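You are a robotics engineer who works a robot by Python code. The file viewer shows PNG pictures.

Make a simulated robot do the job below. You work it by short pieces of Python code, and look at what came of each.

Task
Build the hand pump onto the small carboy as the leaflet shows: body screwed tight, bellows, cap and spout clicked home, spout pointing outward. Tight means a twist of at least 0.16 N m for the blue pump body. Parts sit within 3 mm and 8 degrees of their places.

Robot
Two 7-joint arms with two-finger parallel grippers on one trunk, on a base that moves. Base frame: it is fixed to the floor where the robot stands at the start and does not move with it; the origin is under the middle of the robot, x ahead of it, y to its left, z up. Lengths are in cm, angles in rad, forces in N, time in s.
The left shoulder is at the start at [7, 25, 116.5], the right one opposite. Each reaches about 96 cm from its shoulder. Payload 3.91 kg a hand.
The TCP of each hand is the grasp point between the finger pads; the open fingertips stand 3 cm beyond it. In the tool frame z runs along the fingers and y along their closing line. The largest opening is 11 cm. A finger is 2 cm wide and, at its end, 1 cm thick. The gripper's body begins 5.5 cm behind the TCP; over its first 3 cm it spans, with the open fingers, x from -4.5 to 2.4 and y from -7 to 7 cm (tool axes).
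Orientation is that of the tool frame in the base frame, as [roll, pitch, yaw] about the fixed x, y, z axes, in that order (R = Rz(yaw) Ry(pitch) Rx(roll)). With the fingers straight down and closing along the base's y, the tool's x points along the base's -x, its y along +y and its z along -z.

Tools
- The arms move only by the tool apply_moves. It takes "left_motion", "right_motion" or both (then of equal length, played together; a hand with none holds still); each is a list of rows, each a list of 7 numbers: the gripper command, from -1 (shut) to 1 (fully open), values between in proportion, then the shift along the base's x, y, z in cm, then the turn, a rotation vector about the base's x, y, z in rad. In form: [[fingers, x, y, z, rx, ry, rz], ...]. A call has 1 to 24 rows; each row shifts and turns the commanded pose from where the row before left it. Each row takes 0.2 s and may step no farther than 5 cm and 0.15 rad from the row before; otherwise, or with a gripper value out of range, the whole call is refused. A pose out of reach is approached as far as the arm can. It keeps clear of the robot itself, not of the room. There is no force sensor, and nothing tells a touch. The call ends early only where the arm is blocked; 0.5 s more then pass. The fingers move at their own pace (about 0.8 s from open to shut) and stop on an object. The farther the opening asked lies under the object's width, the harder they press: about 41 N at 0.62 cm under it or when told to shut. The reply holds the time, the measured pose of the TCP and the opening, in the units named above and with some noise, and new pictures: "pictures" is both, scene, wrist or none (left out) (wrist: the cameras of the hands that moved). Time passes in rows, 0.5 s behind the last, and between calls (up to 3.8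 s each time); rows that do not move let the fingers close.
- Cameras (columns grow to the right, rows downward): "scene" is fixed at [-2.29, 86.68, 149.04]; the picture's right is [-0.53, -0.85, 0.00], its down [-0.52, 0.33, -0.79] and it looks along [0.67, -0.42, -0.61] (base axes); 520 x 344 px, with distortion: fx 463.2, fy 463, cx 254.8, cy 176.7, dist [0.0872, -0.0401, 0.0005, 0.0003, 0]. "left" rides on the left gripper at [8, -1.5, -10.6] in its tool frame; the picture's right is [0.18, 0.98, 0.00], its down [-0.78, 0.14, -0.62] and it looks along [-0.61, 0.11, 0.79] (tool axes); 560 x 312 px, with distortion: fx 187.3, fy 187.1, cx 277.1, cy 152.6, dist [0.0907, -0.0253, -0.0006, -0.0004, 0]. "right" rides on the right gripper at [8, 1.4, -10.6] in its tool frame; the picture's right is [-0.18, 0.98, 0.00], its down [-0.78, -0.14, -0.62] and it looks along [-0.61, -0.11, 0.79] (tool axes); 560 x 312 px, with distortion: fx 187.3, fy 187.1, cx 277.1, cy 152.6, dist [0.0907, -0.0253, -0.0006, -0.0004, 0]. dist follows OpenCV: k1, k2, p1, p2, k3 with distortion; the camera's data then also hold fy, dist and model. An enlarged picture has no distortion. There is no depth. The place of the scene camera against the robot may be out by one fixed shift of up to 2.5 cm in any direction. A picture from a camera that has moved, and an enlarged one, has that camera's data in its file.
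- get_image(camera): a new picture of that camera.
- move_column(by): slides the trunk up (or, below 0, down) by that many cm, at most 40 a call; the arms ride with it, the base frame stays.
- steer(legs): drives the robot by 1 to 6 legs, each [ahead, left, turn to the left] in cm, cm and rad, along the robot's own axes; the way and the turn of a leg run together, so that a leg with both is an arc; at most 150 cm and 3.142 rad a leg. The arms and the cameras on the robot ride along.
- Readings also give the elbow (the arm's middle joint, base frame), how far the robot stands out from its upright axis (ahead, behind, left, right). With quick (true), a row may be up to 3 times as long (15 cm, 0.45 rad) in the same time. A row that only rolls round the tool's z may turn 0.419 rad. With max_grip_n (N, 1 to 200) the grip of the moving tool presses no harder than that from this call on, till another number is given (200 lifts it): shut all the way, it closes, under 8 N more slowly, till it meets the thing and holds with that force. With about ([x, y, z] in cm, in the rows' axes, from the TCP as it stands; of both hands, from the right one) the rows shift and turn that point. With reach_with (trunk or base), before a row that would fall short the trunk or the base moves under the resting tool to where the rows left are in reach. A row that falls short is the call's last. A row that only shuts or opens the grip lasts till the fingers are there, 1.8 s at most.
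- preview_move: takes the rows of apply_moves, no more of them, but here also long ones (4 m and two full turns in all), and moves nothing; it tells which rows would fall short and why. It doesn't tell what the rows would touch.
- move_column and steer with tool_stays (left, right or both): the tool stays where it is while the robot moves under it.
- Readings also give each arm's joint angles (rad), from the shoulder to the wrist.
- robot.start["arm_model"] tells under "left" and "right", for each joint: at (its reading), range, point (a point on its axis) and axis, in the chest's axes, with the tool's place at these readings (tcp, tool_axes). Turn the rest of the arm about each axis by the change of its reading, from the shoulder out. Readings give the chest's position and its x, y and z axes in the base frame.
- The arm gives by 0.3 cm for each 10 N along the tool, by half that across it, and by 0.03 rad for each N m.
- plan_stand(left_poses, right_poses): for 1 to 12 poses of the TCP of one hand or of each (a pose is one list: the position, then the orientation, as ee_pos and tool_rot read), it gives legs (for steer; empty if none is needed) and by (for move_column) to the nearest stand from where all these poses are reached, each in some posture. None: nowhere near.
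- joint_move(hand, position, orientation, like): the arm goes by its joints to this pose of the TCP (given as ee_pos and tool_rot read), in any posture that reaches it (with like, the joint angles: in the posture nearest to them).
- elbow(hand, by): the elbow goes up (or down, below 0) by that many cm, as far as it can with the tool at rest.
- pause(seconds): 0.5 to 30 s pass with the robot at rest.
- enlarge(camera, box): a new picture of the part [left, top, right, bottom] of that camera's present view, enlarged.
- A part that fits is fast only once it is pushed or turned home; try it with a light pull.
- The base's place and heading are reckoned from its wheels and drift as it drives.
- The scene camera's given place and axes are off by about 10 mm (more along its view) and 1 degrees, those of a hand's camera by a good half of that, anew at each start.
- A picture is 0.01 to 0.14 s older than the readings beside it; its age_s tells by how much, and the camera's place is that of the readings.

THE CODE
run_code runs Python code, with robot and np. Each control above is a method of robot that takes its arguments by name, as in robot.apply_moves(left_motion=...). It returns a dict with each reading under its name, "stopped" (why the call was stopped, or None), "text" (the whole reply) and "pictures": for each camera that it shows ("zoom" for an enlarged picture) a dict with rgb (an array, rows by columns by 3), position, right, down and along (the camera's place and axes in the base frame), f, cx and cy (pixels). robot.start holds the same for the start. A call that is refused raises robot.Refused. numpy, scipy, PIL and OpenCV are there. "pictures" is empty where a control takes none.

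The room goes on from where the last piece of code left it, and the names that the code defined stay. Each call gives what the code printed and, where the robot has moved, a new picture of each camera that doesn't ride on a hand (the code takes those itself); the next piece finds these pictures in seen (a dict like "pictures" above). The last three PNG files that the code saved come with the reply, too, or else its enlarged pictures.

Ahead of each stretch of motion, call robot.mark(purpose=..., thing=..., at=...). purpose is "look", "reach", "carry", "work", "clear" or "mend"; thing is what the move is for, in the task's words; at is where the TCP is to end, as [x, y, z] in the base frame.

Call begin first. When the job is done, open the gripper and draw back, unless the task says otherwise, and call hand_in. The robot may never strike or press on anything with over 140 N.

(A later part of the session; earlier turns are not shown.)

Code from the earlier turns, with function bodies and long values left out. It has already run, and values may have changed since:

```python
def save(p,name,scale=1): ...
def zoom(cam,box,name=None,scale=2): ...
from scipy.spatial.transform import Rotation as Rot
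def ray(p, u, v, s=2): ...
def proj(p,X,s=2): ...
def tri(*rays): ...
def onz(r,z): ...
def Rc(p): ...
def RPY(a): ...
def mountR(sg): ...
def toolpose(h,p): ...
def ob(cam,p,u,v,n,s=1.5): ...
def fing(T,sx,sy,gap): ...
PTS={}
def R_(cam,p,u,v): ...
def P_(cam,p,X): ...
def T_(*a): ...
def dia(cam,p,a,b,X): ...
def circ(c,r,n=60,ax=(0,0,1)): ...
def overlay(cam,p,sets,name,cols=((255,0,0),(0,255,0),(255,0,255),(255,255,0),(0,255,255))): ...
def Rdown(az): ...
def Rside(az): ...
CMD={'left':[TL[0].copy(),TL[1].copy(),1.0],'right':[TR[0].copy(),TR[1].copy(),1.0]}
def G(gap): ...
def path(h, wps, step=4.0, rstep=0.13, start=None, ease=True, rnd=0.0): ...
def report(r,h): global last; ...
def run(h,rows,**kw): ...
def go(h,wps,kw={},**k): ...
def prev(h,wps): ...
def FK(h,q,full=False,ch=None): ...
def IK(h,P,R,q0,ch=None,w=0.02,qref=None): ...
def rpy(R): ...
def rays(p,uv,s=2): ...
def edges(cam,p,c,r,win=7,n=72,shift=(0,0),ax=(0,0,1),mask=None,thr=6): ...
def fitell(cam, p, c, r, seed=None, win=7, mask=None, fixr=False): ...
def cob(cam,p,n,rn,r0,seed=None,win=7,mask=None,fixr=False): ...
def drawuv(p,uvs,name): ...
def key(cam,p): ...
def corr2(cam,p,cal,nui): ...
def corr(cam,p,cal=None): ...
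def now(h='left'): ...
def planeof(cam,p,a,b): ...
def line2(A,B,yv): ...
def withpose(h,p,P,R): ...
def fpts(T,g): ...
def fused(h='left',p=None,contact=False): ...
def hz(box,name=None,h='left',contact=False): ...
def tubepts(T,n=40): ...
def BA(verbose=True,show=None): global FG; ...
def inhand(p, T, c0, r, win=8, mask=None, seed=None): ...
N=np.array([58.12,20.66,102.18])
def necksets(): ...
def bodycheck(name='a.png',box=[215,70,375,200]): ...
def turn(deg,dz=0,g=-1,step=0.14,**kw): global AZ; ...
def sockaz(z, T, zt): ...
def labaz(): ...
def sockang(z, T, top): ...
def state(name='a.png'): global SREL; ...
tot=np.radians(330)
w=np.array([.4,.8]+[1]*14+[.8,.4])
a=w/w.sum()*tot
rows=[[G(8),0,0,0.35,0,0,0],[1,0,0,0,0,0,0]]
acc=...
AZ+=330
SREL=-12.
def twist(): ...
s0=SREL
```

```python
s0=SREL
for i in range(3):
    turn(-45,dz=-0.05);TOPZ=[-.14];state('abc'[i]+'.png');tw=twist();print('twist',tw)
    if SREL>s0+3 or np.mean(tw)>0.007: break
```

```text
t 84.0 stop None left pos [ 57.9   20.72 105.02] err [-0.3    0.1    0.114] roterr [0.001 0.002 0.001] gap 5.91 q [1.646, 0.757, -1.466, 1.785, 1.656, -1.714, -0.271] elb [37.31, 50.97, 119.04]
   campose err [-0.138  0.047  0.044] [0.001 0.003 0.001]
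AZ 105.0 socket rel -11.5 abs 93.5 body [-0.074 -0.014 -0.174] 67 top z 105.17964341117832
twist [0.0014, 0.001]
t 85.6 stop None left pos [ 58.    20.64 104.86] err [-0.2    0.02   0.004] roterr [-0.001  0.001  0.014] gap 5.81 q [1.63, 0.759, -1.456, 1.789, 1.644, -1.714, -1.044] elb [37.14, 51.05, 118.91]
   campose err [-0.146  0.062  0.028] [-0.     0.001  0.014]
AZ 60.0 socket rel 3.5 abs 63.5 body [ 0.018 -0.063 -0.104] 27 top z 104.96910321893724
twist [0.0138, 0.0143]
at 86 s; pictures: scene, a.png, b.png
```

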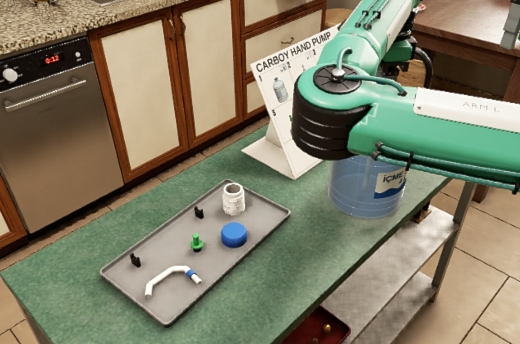

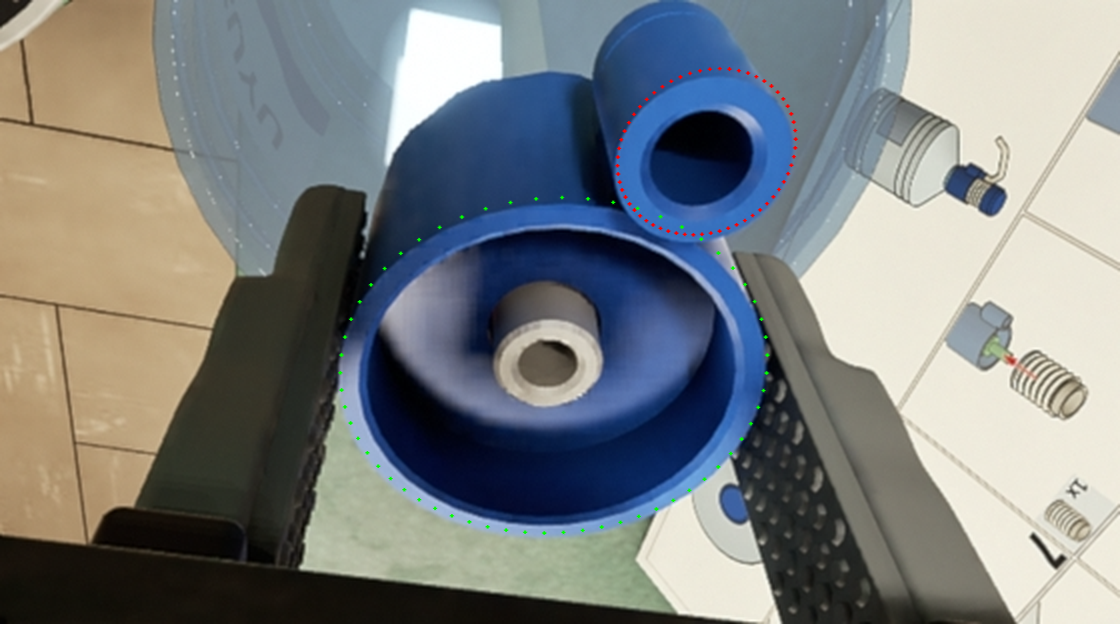

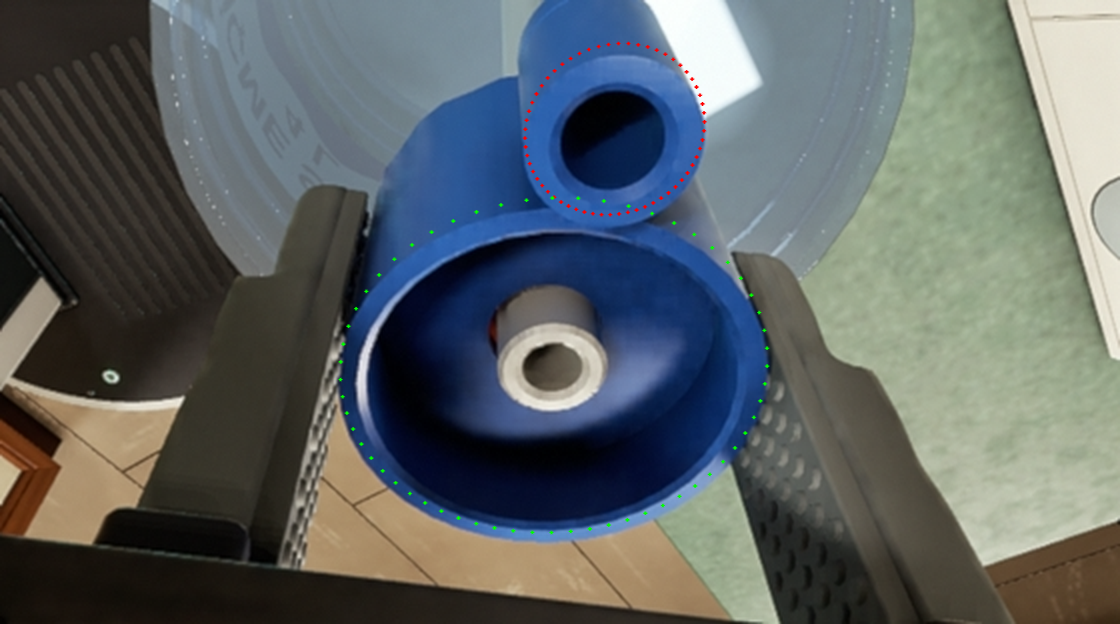

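```python
lab1=zoom('right',[305,58,398,112],'c.png')
Pc=np.array([N[0]+.05,N[1],111.0])
robot.mark(purpose='clear',thing='blue pump body',at=[float(x) for x in Pc])
rows=[[G(7.4),0,0,0,0,0,0]]
rows+=path('left',[(CMD['left'][0]+[0,0,4.2],None,G(7.4)),(Pc,Rdown(66),G(7.4))],step=2.2,start=(CMD['left'][0],CMD['left'][1],G(7.4)),rnd=.5)
run('left',rows)
c1=hz([230,35,380,160]);Tf=fused()
PTS['btop2']=np.array([N[0],N[1],105.13]);PTS['sock2']=PTS['btop2']+[4*np.cos(np.radians(63.5)),4*np.sin(np.radians(63.5)),.57];PTS['stub2']=PTS['stubtop'].copy()
u1=cob('left',c1,'btop2','body_out',2.95,win=9);u2=cob('left',c1,'sock2','sock_out',.95,win=9);u3=cob('left',c1,'stub2','stub_in',.43,win=8)
drawuv(c1,[u1,u2,u3],'a.png')
zB2=zoom('scene',[175,218,262,276]);overlay('scene',zB2,[circ(PTS['captop'],2.4),circ(PTS['valvetop'],.6)],'b.png')
```

```text
t 87.5 stop None left pos [ 58.13  20.68 111.  ] err [-0.04  0.02  0.  ] roterr [-0.003  0.002 -0.002] gap 7.46 q [1.707, 0.737, -1.4, 1.744, 1.719, -1.808, -0.958] elb [37.78, 50.51, 121.07]
   campose err [-0.034 -0.055 -0.071] [-0.003  0.003 -0.004]
left btop2 body_out [ 57.989  20.64  105.13 ] 2.962 69
left sock2 sock_out [ 59.731  24.255 105.7  ] 0.955 72
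left stub2 stub_in [ 58.041  20.61  104.396] 0.435 72
at 87 s; pictures: scene, c.png, a.png, b.png
```

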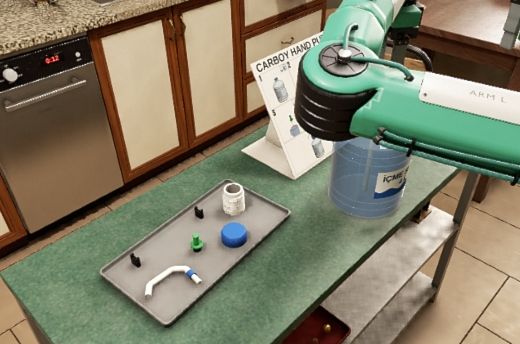

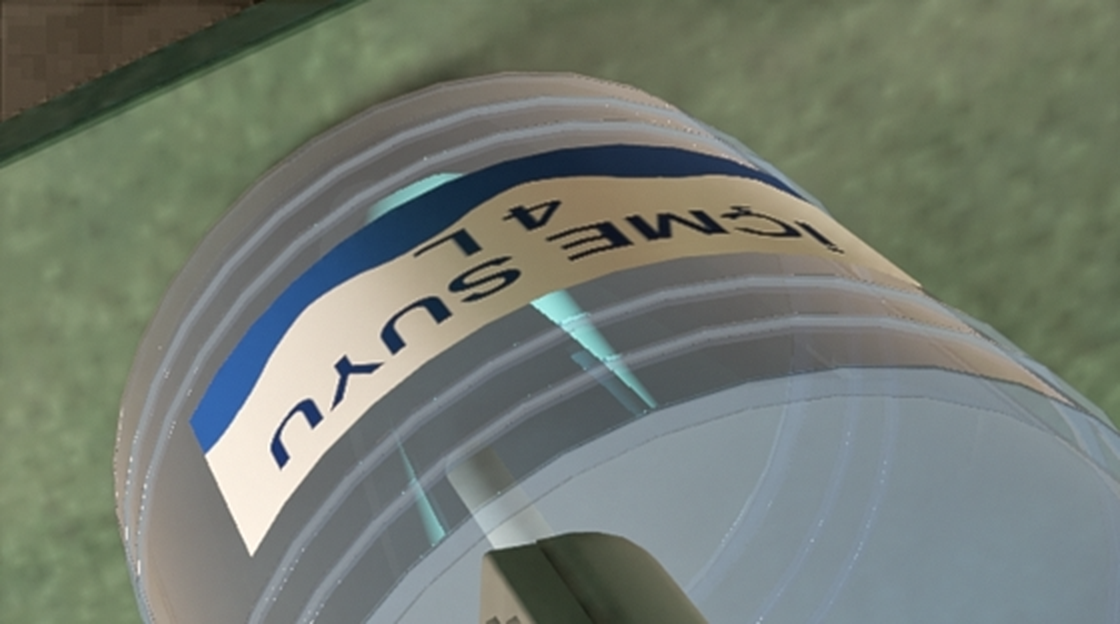

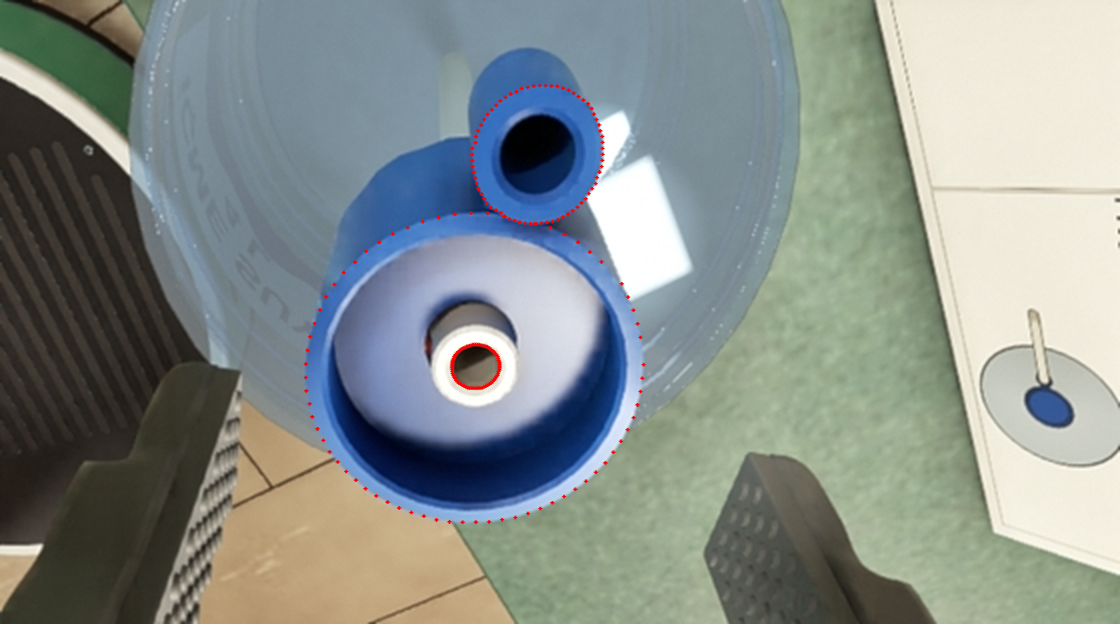

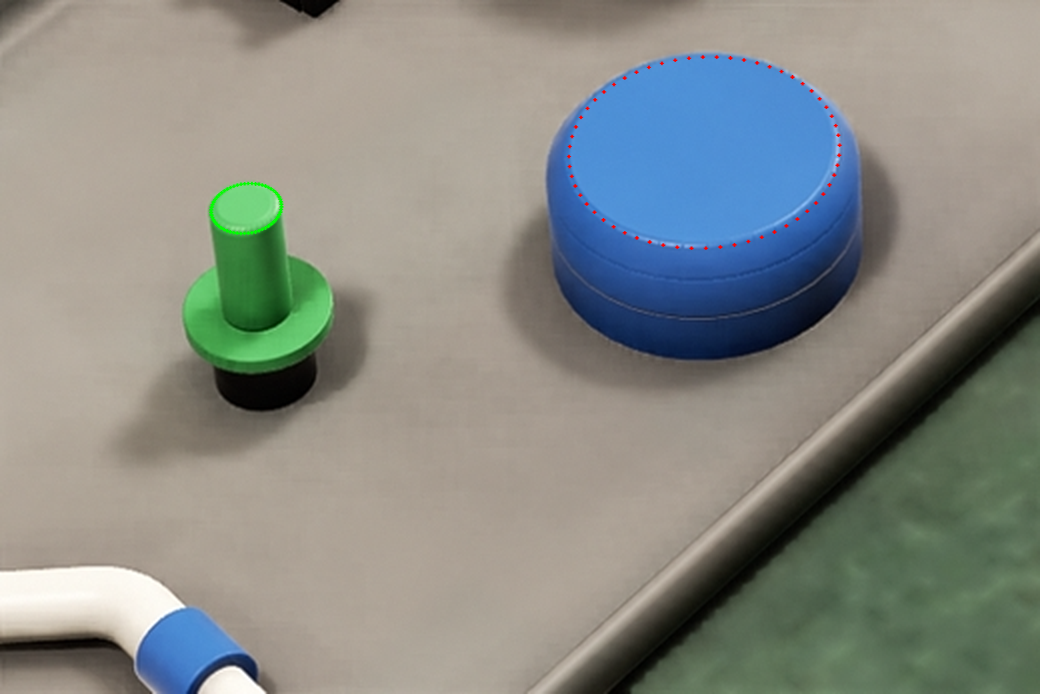

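```python
V=PTS['valvetop'].copy();Rv=Rdown(110)
robot.mark(purpose='reach',thing='green valve',at=[float(V[0]),float(V[1]),81.4])
rows=path('left',[([58.8,30,112],Rdown(76),G(6)),([62.5,57,96],Rdown(104),G(3.0)),([V[0],V[1],90],Rv,G(3.0)),([V[0],V[1],85.5],Rv,G(3.0))],step=3.8,rnd=1.3)
print(robot.preview_move(left_motion=rows)['text'])
run('left',rows)
v1=hz([235,70,345,170]);Tf=fused()
c,r,uv=fitell('left',v1,V-[0,0,2.5],1.28,win=9);print(c,r,len(uv),c-V,'tool',Tf[1].T@(c-Tf[0]))
overlay('left',v1,[circ(V,.6),circ(V-[0,0,2.5],1.28)],'a.png')
n4s=zoom('scene',[345,68,415,120]);
u1=cob('scene',n4s,'btop2','body_out',2.95,win=7);u2=cob('scene',n4s,'sock2','sock_out',.95,win=7);drawuv(n4s,[u1,u2],'b.png')
```

```text
every row is in reach
t 91.8 stop None left pos [63.09 62.08 85.32] err [-0.081 -0.004 -0.18 ] roterr [-0.001  0.001  0.003] gap 3.54 q [1.337, 1.101, -1.527, 1.096, 1.552, -1.374, -1.225] elb [26.48, 59.78, 111.96]
   campose err [-0.097 -0.119 -0.103] [-0.003  0.     0.001]
[63.229 62.014 77.976] 1.3023186057182943 60 [ 0.058 -0.069 -2.5  ] tool [-0.074  0.11   7.404]
scene btop2 body_out [ 58.166  20.605 105.13 ] 2.955 69
scene sock2 sock_out [ 59.936  24.187 105.7  ] 0.947 65
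at 92 s; pictures: scene, a.png, b.png
```

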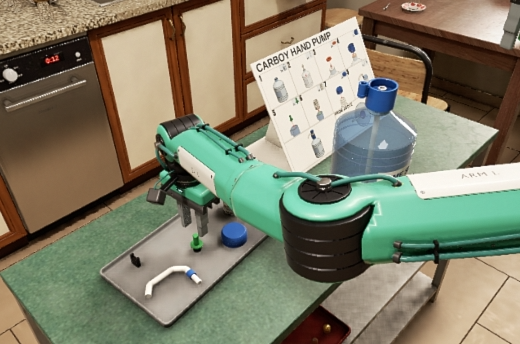

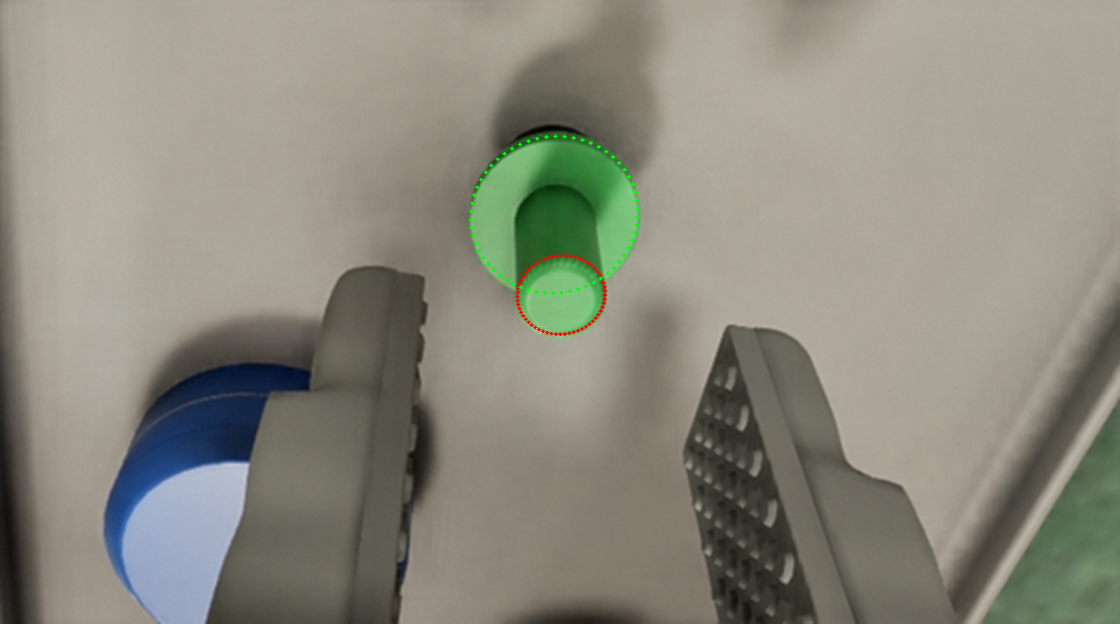

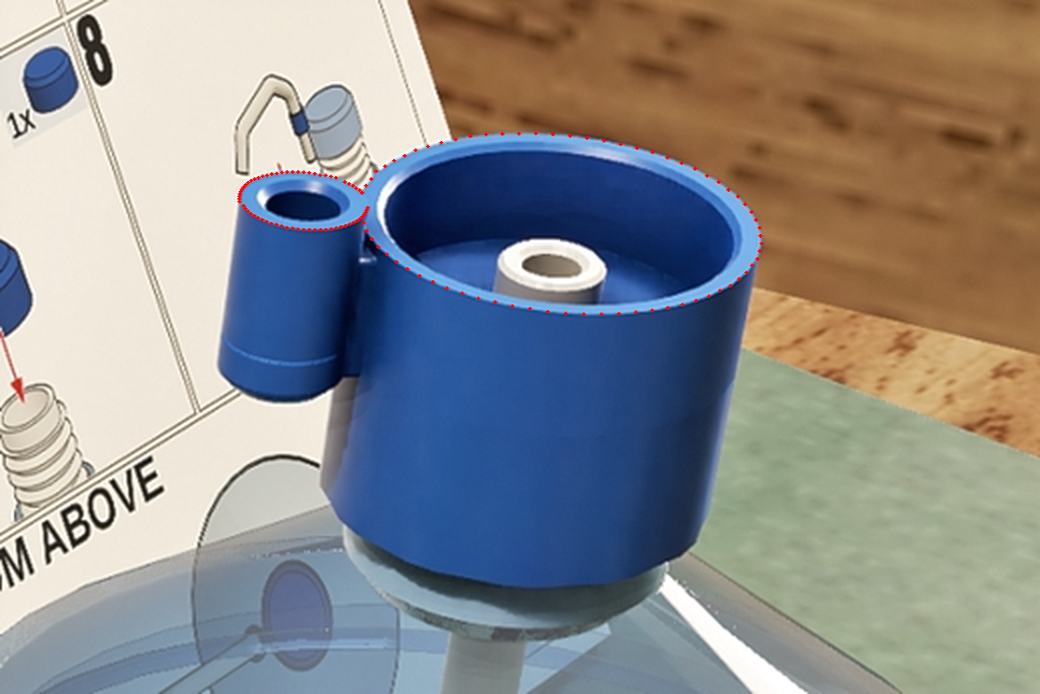

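```python
cob('scene',n4s,'stub2','stub_in',.43,seed=(552,265),win=5)
BA(show=['stub2','btop2','sock2','valvetop','captop'])
V=PTS['valvetop'].copy()
go('left',[([V[0]+.07,V[1]-.02,81.5],Rv,G(2.4))],step=1.6)
v2=hz([245,95,338,170],'a.png');Tf=fused()
c,r,uv=fitell('left',v2,V-[0,0,2.5],1.29,win=9);print(c,r,len(uv),c-V,'tool',Tf[1].T@(c-Tf[0]))
if np.linalg.norm((c-Tf[0])[:2])<0.3 and abs(Tf[0][2]-81.45)<.3:
    run('left',[[-1,0,0,0,0,0,0]],max_grip_n=15)
v3=hz([245,95,338,170],'b.png');Tf=fused()
overlay('left',v3,[circ(V,.6),circ(V-[0,0,2.5],1.29)],'b.png');print(Tf[1].T@(V-Tf[0]))
```

```text
scene stub2 stub_in [ 58.147  20.617 104.396] 0.414 61
scene [-0.15  -0.168  1.224] [-0.069 -1.142 -0.004] sd [0.102 0.113 0.093] [0.066 0.062 0.062]
left [-0.81  -0.253  0.966] [-0.453 -0.767  0.095] sd [0.033 0.039 0.053] [0.117 0.104 0.103]
right [ 0.2    0.056 -0.001] [0.038 0.212 0.022] sd [0.061 0.07  0.066] [0.228 0.192 0.105]
FG [0.975 2.939 0.079] {'bel_in': 1.682, 'body_out': 2.951, 'hole': 0.86, 'sock_out': 0.947, 'stub_in': 0.428, 'wash_out': 2.248}
btop2 [ 58.056  20.711 105.204] [0.069 0.074 0.065]
captop [61.684 53.985 78.855] [0.052 0.043 0.073]
sock2 [ 59.789  24.319 105.797] [0.069 0.068 0.063]
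stub2 [ 58.101  20.654 104.421] [0.07  0.075 0.067]
valvetop [63.172 62.084 80.482] [0.05  0.044 0.069]
nui [ 25.57  43.3  137.63] [ 0.053  0.015 -0.026] [ 0.236 -1.264  0.181]
nui [ 50.71  37.75 114.03] [-0.049 -0.011 -0.026] [-0.81  -0.275  0.475]
nui [ 50.93  16.78 123.87] [-0.028 -0.055 -0.022] [-0.649  0.117  1.261]
nui [ 51.13  16.69 121.14] [0.024 0.067 0.   ] [1.272 0.461 0.119]
nui [ 51.15  16.66 116.17] [-0.004  0.015 -0.001] [-0.858 -0.142  0.335]
nui [51.29 56.96 90.07] [-0.039  0.044  0.042] [-0.743 -0.694 -0.039]
nui [51.39 57.02 95.1 ] [-0.018 -0.    -0.018] [ 0.045 -0.341 -0.686]
nui [ 60.11  28.59 121.56] [ 0.038 -0.031 -0.025] [0.307 0.596 0.154]
nui [66.07 37.24 98.01] [ 0.013 -0.041  0.021] [0.933 0.241 0.035]
nui [66.21 37.16 91.59] [ 0.053 -0.001  0.062] [ 0.133  0.435 -0.177]
nui [ 76.58  46.99 104.57] [ 0.026 -0.003 -0.041] [-0.746  1.8   -0.065]
nui [ 34.15   5.91 129.25] [ 0.017 -0.     0.008] [0.346 0.452 1.375]
cost 41.081533894546794 2398
t 93.4 stop None left pos [63.16 62.04 81.44] err [-0.082 -0.024 -0.06 ] roterr [-0.     0.004  0.003] gap 2.62 q [1.299, 1.068, -1.573, 1.047, 1.576, -1.297, -1.241] elb [27.35, 59.18, 110.67]
   campose err [ 0.019 -0.166 -0.123] [-0.002  0.001  0.001]
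[63.182 62.064 77.982] 1.2929531372927041 58 [ 0.01 -0.02 -2.5 ] tool [0.05  0.007 3.46 ]
t 94.8 stop None left pos [63.16 62.07 81.45] err [-0.082  0.006 -0.05 ] roterr [-0.     0.004  0.   ] gap 1.16 q [1.299, 1.066, -1.571, 1.047, 1.574, -1.299, -1.239] elb [27.35, 59.18, 110.67]
   campose err [ 0.01  -0.132 -0.116] [-0.     0.002  0.002]
[ 0.049 -0.008  0.967]
at 95 s; pictures: scene, a.png, b.png
```

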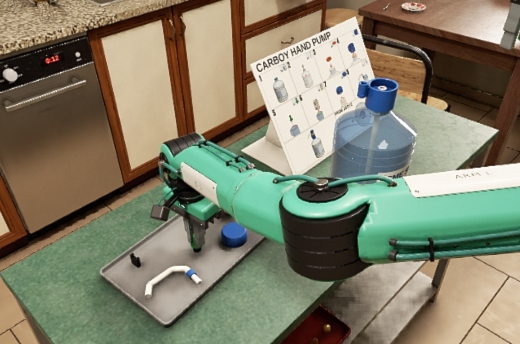

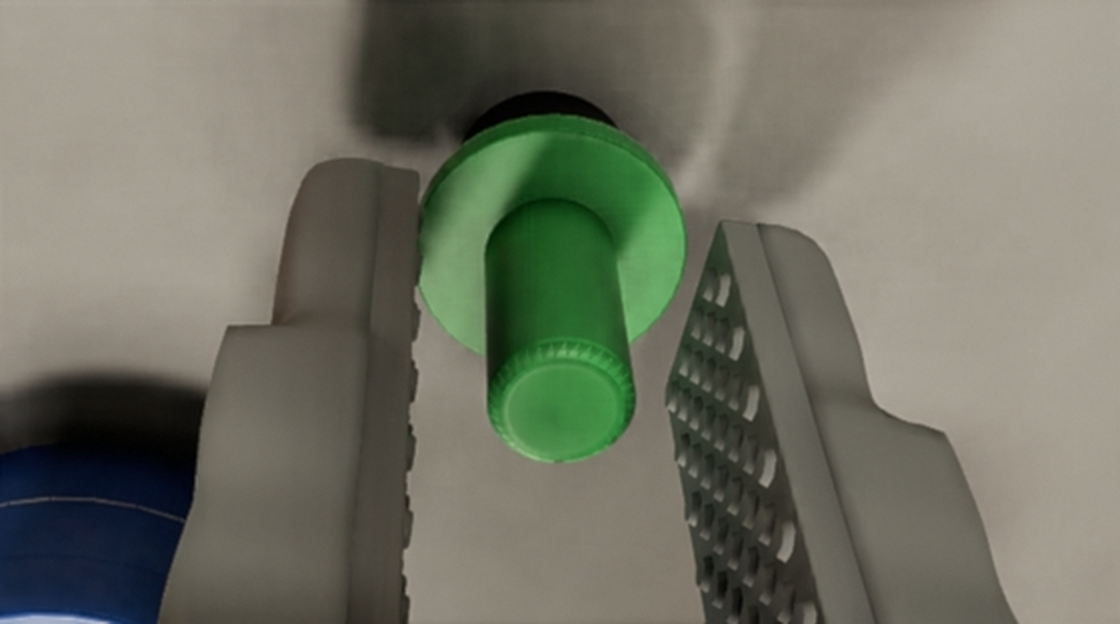

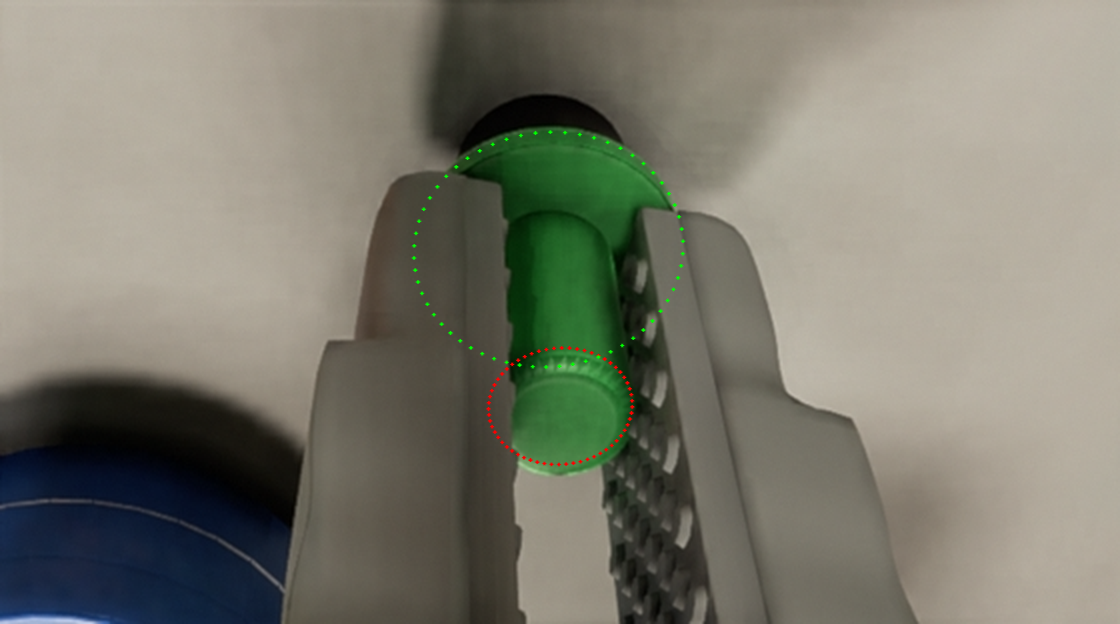

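```python
S2=PTS['stub2'].copy()
robot.mark(purpose='carry',thing='green valve',at=[float(S2[0]),float(S2[1]),108.2])
P0=CMD['left'][0].copy()
rows=path('left',[(P0+[0,0,4],None,None),(P0+[-0.3,-1.5,9],None,None),([59.3,32,113.5],None,None),([S2[0]+.06,S2[1]+.06,112.6],None,None)],step=3.6,rnd=1.0)
print(robot.preview_move(left_motion=rows)['text'])
run('left',rows)
v4=hz([240,70,350,170]);Tf=fused()
sv=inhand(v4,Tf,[-.06,0,3.5],1.29,win=6,mask=lambda a,b:b<330);print(sv)
c,r,uv=fitell('left',v4,S2,.43,win=9,fixr=True);print('stub',c,c-S2,'tool',Tf[1].T@(c-Tf[0]),len(uv))
overlay('left',v4,[circ(S2,.43),circ(PTS['btop2'],2.95),circ(Tf[0]+Tf[1]@[-.08,0,.97],.6),circ(Tf[0]+Tf[1]@[-.08,0,3.4],1.29)],'a.png')
```

```text
every row is in reach
t 98.9 stop None left pos [ 58.16  20.96 112.64] err [-0.001  0.246  0.04 ] roterr [0.002 0.004 0.   ] gap 1.16 q [1.763, 0.733, -1.426, 1.724, 1.758, -1.819, -0.194] elb [37.48, 50.52, 122.55]
   campose err [-0.011  0.189 -0.025] [0.003 0.004 0.001]
(array([-5.125,  2.516, 13.829]), array([0.406, 0.452, 3.5  ]), np.float64(0.7232937041183214), 18)
stub [ 58.091  20.632 104.421] [-0.01  -0.022  0.   ] tool [-0.244 -0.124  8.196] 72
at 99 s; pictures: scene, a.png
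```

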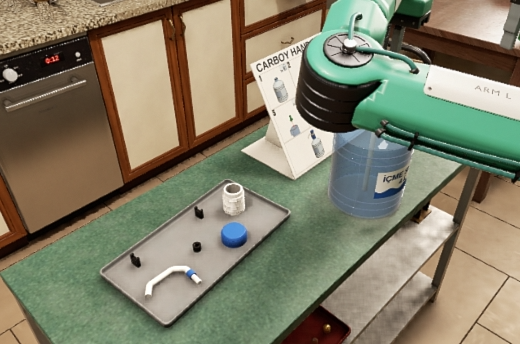

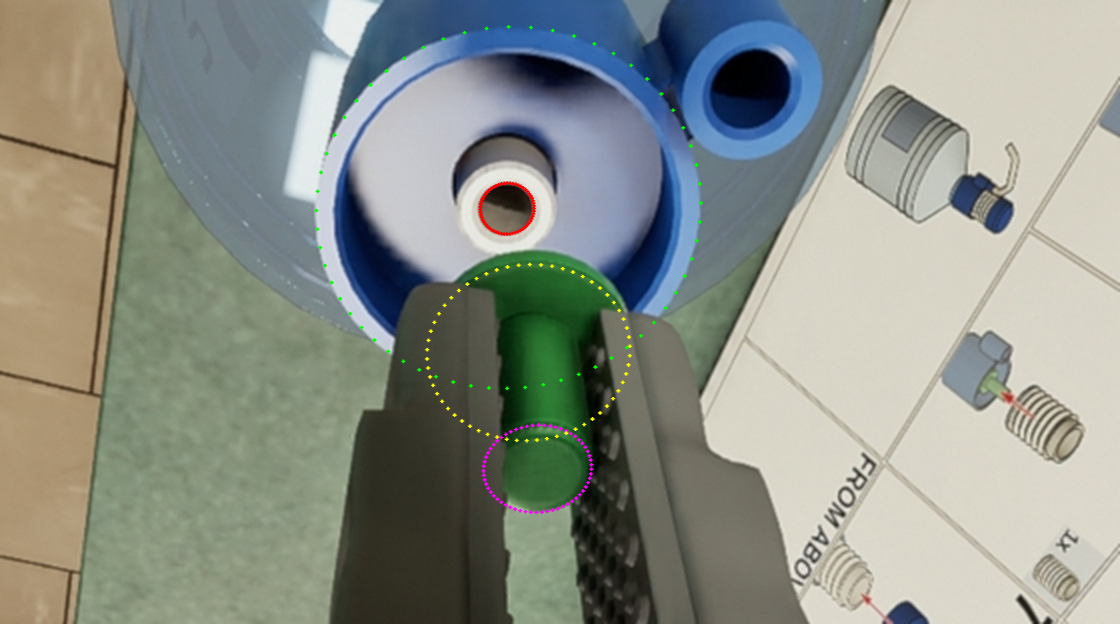

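```python
cob('left',v4,'stub2','stub_in',.43,win=5);cob('left',v4,'sock2','sock_out',.95,win=6);cob('left',v4,'btop2','body_out',2.95,win=6,mask=lambda a,b:b<280)
go('left',[([58.13,20.66,110.0],Rv,None)],step=1.2)
def relcheck(name='a.png',box=[225,65,365,175],mask=lambda a,b:True,contact=False):
    z=hz(box,contact=contact);T=fused(contact=contact)
    c,r,uv=fitell('left',z,PTS['btop2'],2.951,win=8,mask=mask,fixr=True);c2,r2,uv2=fitell('left',z,PTS['sock2'],.947,win=8,fixr=True)
    d=(c-PTS['btop2']);d2=c2-PTS['sock2'];print('seen-model: body',d,len(uv),'sock',d2,len(uv2))
    drawuv(z,[uv,uv2],name);return z,T,d,d2
z,T,d,d2=relcheck(mask=lambda a,b:not(420<a<640 and b>250))
print('stub in tool',T[1].T@(S2+(d+d2)/2-T[0]))
```

```text
left stub2 stub_in [ 58.091  20.632 104.421] 0.437 72
left sock2 sock_out [ 59.793  24.302 105.797] 0.954 72
left btop2 body_out [ 58.047  20.691 105.204] 2.954 43
t 99.9 stop None left pos [ 58.06  20.73 109.98] err [-0.07  0.07 -0.02] roterr [-0.     0.004  0.   ] gap 1.16 q [1.721, 0.742, -1.436, 1.752, 1.724, -1.784, -0.187] elb [37.41, 50.48, 121.49]
   campose err [ 0.125  0.048 -0.11 ] [0.    0.004 0.001]
seen-model: body [ 0.01  -0.036  0.   ] 48 sock [ 0.015 -0.04   0.   ] 71
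stub in tool [-0.093 -0.013  5.546]
at 100 s; pictures: scene, a.png
```

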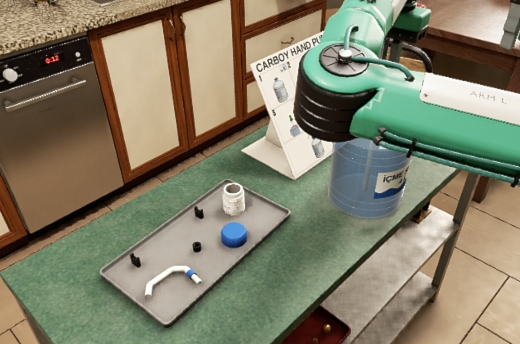

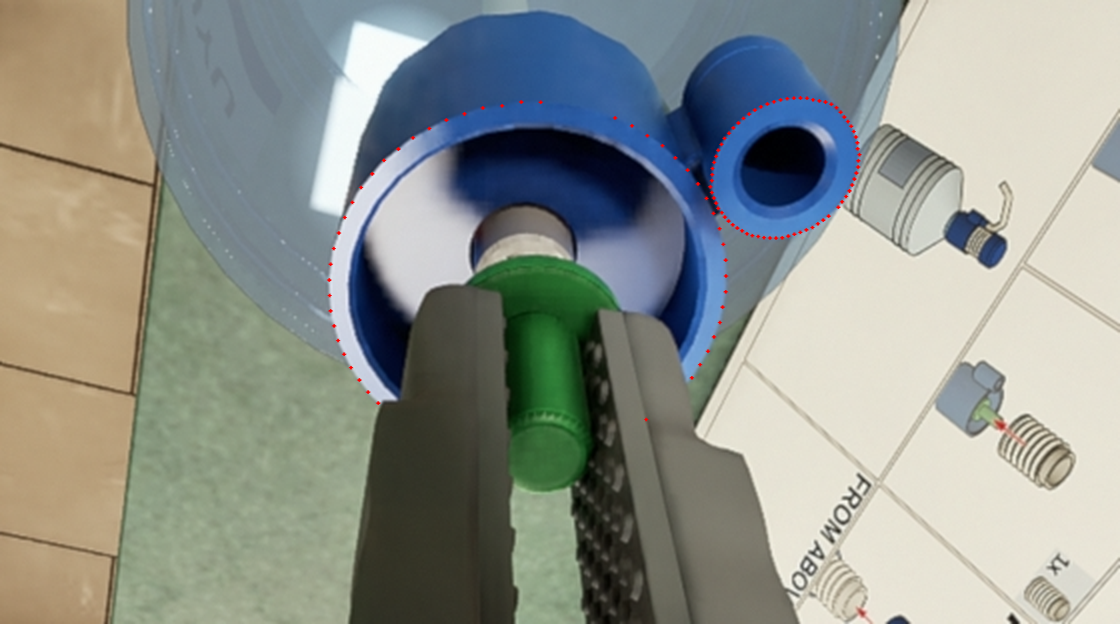

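```python
go('left',[([58.13,20.68,108.12],Rv,None)],step=0.6)
z,T,d,d2=relcheck(mask=lambda a,b:not(380<a<700 and b>250),contact=True)
v5=hz([240,70,350,170],contact=True);Tf=T
overlay('left',v5,[circ(Tf[0]+Tf[1]@[-.08,0,.97],.6),circ(Tf[0]+Tf[1]@[-.08,0,3.4],1.29)],'b.png')
```

```text
t 101.2 stop None left pos [ 58.13  20.78 108.11] err [-0.    0.1  -0.01] roterr [0.    0.002 0.004] gap 1.16 q [1.691, 0.75, -1.445, 1.766, 1.7, -1.758, -0.185] elb [37.31, 50.96, 120.21]
   campose err [-0.14   0.045 -0.052] [0.001 0.004 0.002]
seen-model: body [ 0.015 -0.063  0.   ] 44 sock [ 0.02  -0.057  0.   ] 72
at 101 s; pictures: scene, a.png, b.png
```

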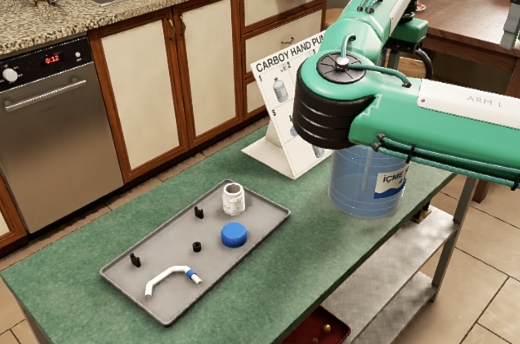

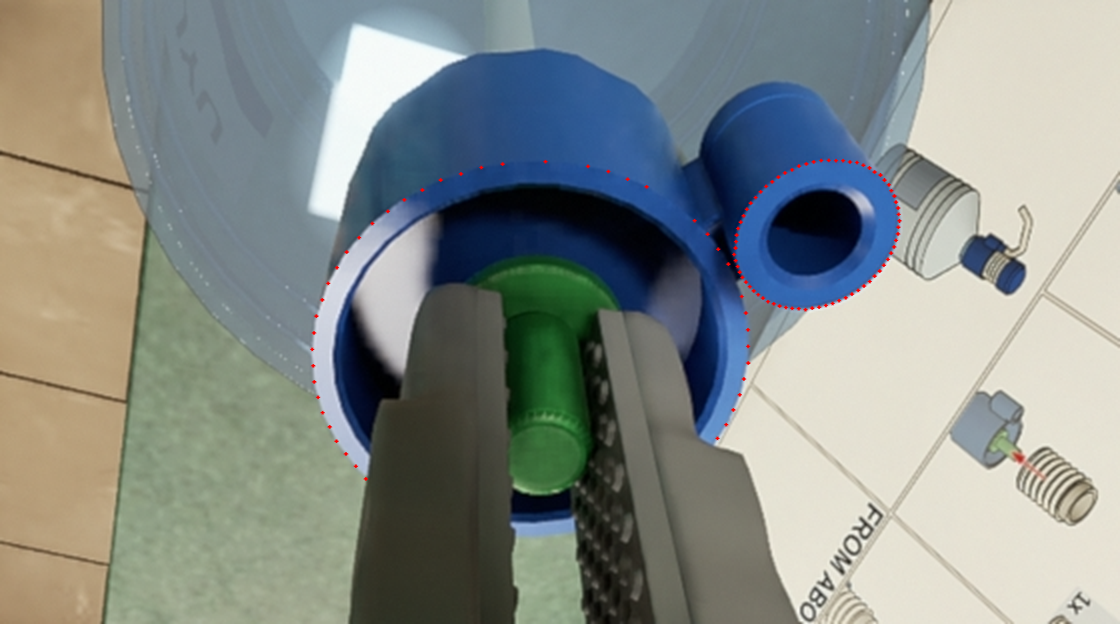

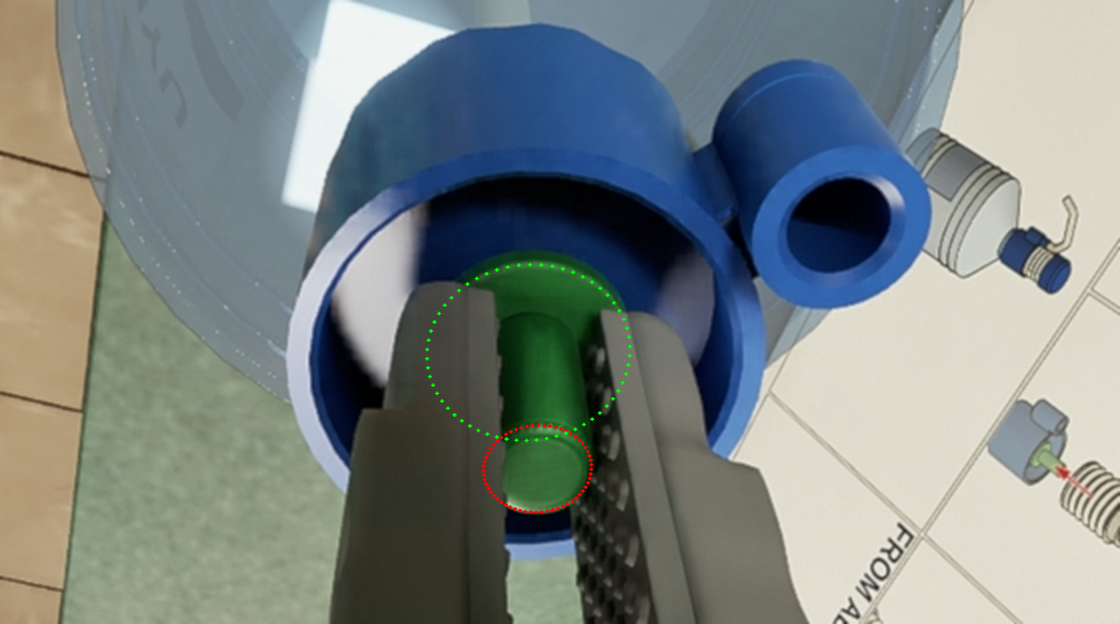

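```python
Pc=CMD['left'][0]+[0,0,4.6]
robot.mark(purpose='clear',thing='green valve',at=[float(x) for x in Pc])
rows=[[G(2.3),0,0,0,0,0,0]]
rows+=path('left',[(CMD['left'][0]+[0,0,1.5],None,G(2.3)),(Pc,None,G(5))],step=1.8,start=(CMD['left'][0],CMD['left'][1],G(2.3)))
run('left',rows,max_grip_n=35)
v6=hz([240,70,350,170]);Tf=fused()
overlay('left',v6,[circ([S2[0],S2[1],107.2],.6),circ([S2[0],S2[1],104.75],1.29),circ(PTS['btop2'],2.95)],'a.png')
zA2=zoom('scene',[195,168,282,226]);c,r,u3=fitell('scene',zA2,[70.16,49.31,82.39],1.68,win=10);print('bellows',c,r);BEL=c.copy();drawuv(zA2,[u3],'b.png')
```

```text
t 102.9 stop None left pos [ 58.01  20.6  112.69] err [-0.12 -0.08 -0.03] roterr [0.001 0.005 0.001] gap 5.01 q [1.754, 0.731, -1.419, 1.73, 1.752, -1.82, -0.188] elb [37.49, 50.28, 122.52]
   campose err [-0.157 -0.071 -0.12 ] [0.002 0.004 0.002]
bellows [70.114 49.328 82.39 ] 1.6838701336571626
at 103 s; pictures: scene, a.png, b.png
```

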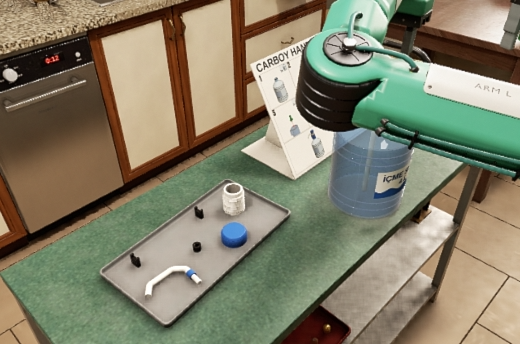

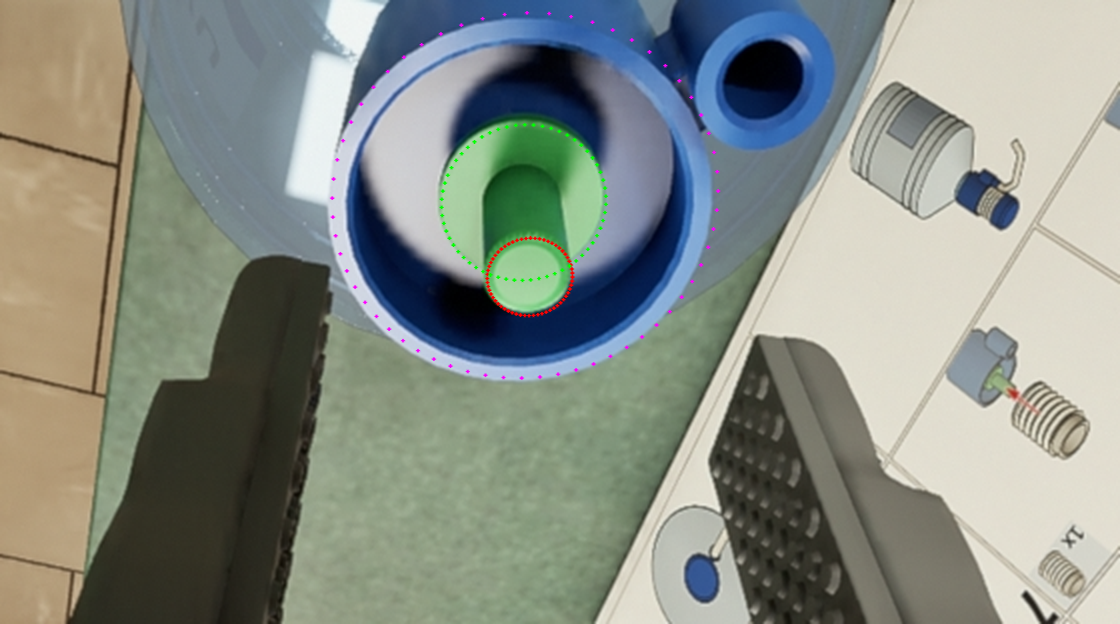

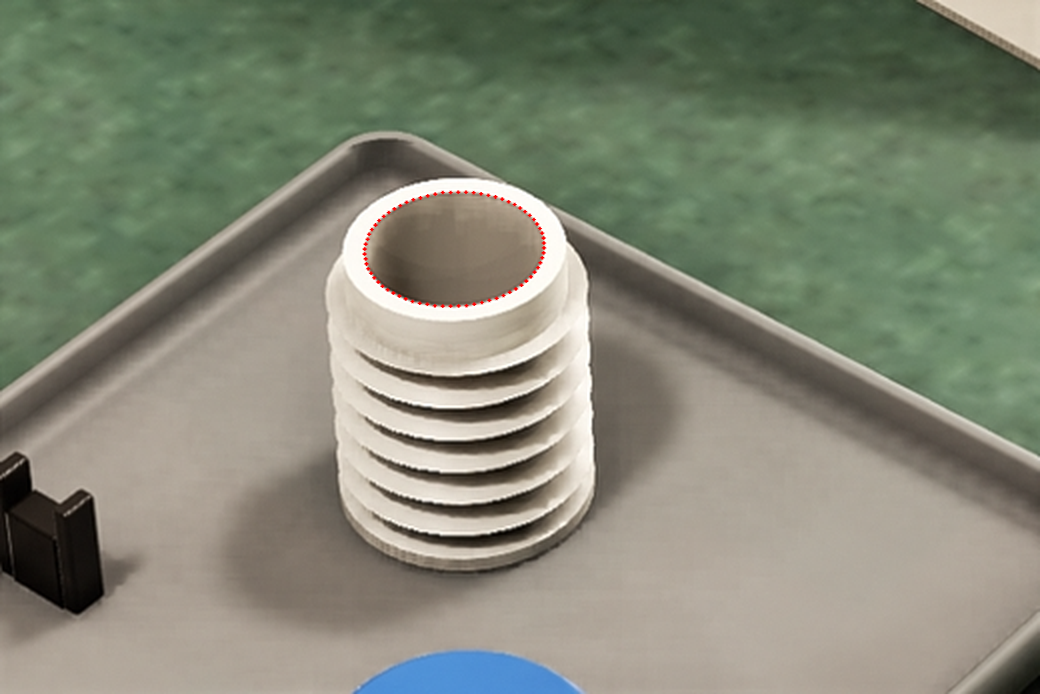

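```python
robot.mark(purpose='reach',thing='bellows',at=[float(BEL[0]),float(BEL[1]),82.35])
rows=path('left',[([60,29,113],None,G(6.4)),([BEL[0]-.5,BEL[1]-1.5,96],None,None),([BEL[0]+.06,BEL[1],92],None,None),([BEL[0]+.06,BEL[1],87.5],None,None)],step=3.8,rnd=1.2)
print(robot.preview_move(left_motion=rows)['text'])
run('left',rows)
e1_=hz([215,55,375,190]);Tf=fused()
c,r,uv=fitell('left',e1_,BEL,1.68,win=10);print(c,r,len(uv),c-BEL,'tool',Tf[1].T@(c-Tf[0]))
overlay('left',e1_,[circ(BEL,1.68),circ([BEL[0],BEL[1],76.45],2.46)],'a.png')
n5s=zoom('scene',[345,62,415,114]);overlay('scene',n5s,[circ([S2[0],S2[1],107.2],.6),circ([S2[0],S2[1],104.75],1.29),circ(PTS['btop2'],2.95)],'b.png')
```

```text
every row is in reach
t 106.1 stop None left pos [70.02 49.16 87.48] err [-0.154 -0.168 -0.02 ] roterr [-0.001 -0.001 -0.001] gap 6.31 q [1.391, 0.888, -1.522, 1.096, 1.508, -1.433, -1.012] elb [33.79, 54.9, 112.33]
   campose err [-0.03  -0.116 -0.065] [-0.002 -0.001 -0.002]
[70.069 49.156 82.39 ] 1.6890525999681891 72 [-0.045 -0.172  0.   ] tool [-0.041 -0.033  5.086]
at 106 s; pictures: scene, a.png, b.png
```

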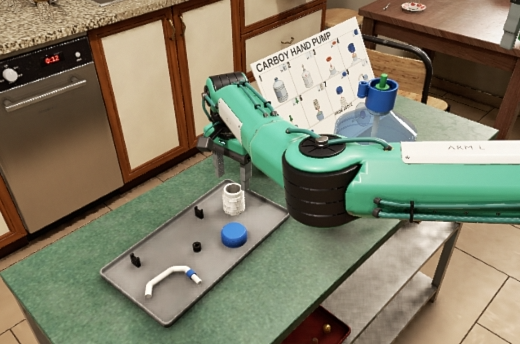

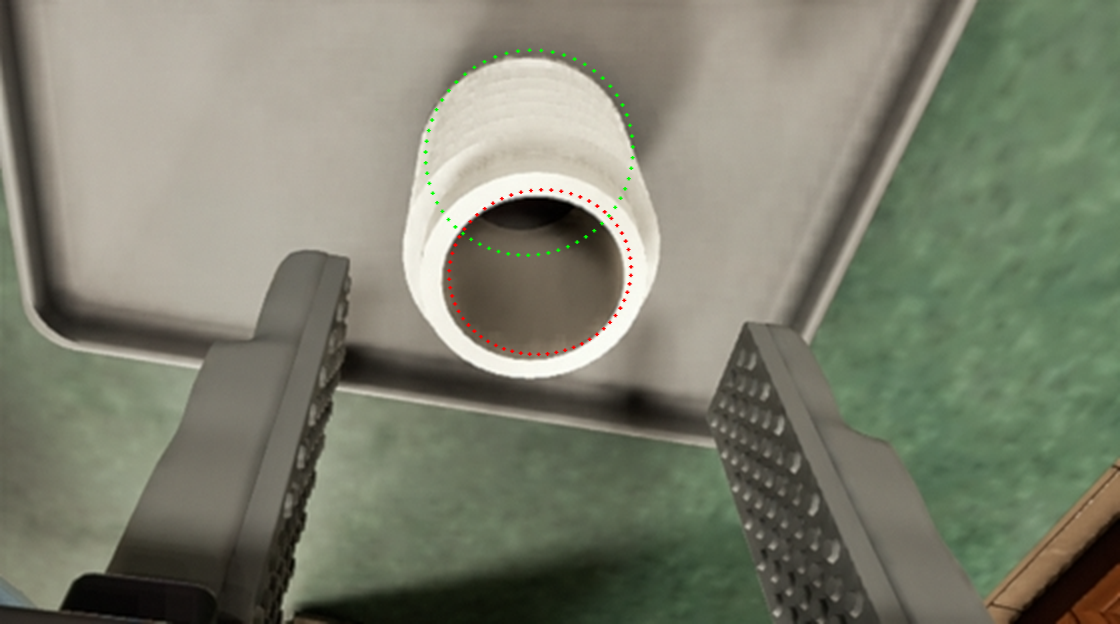

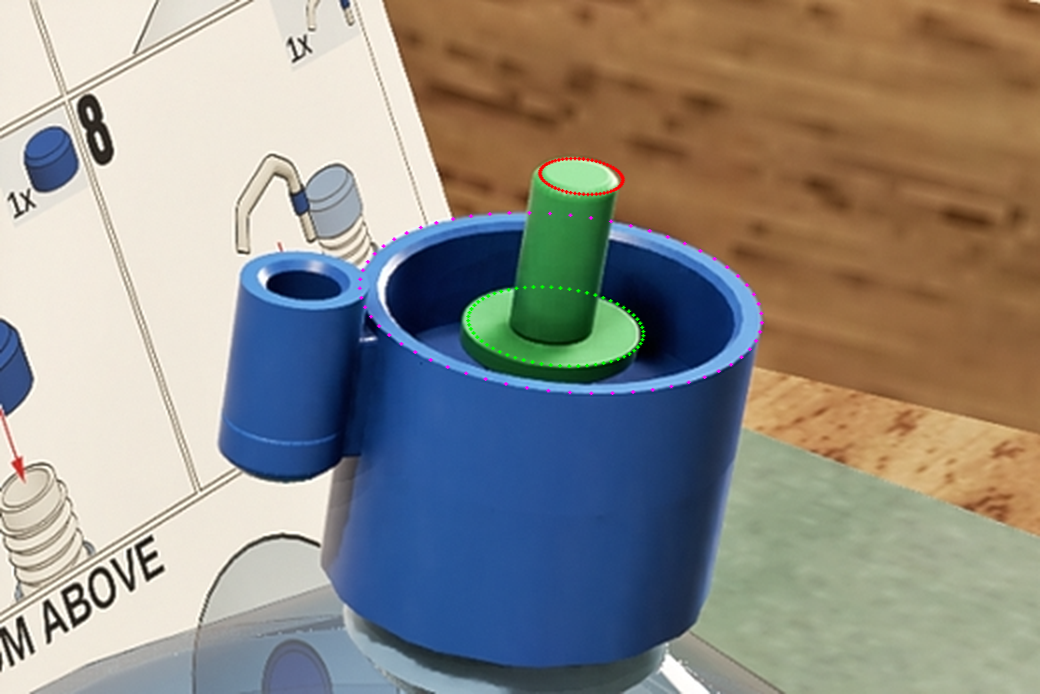

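```python
go('left',[(CMD['left'][0]*[1,1,0]+[0,-0.06,82.4],None,G(5.9))],step=1.8)
e2=hz([205,75,385,205],'a.png');Tf=fused()
ih=inhand(e2,Tf,[0,0,0],1.682,win=10);print(ih)
if np.linalg.norm(ih[0][:2])<0.35 and abs(Tf[0][2]-82.4)<.25:
    run('left',[[-1,0,0,0,0,0,0]],max_grip_n=35)
e3=hz([205,75,385,205],'b.png');Tf=fused()
ih=inhand(e3,Tf,[0,0,0],1.682,win=10);print(ih)
overlay('left',e3,[circ(Tf[0]+Tf[1]@ih[0],1.682),circ(Tf[0]+Tf[1]@(ih[0]+[0,0,5.93]),2.46)],'b.png')
```

```text
t 107.4 stop None left pos [70.13 49.3  82.27] err [-0.044  0.032 -0.13 ] roterr [-0.003  0.003  0.002] gap 5.92 q [1.34, 0.859, -1.566, 1.044, 1.525, -1.347, -1.031] elb [34.1, 54.13, 110.26]
   campose err [ 0.011  0.066 -0.099] [-0.003  0.001  0.   ]
(array([ 0.027,  0.002, -0.089]), array([-0.042,  0.022,  0.   ]), np.float64(1.697691186172811), 72)
t 108.2 stop None left pos [70.17 49.32 82.31] err [-0.004  0.052 -0.09 ] roterr [-0.001  0.    -0.002] gap 4.71 q [1.34, 0.86, -1.566, 1.045, 1.522, -1.344, -1.031] elb [34.1, 54.13, 110.26]
   campose err [-0.02  -0.021 -0.086] [-0.    -0.003 -0.   ]
(array([ 0.067, -0.016, -0.073]), array([ 0.011,  0.001, -0.   ]), np.float64(1.6948388245413466), 72)
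at 108 s; pictures: scene, a.png, b.png
```

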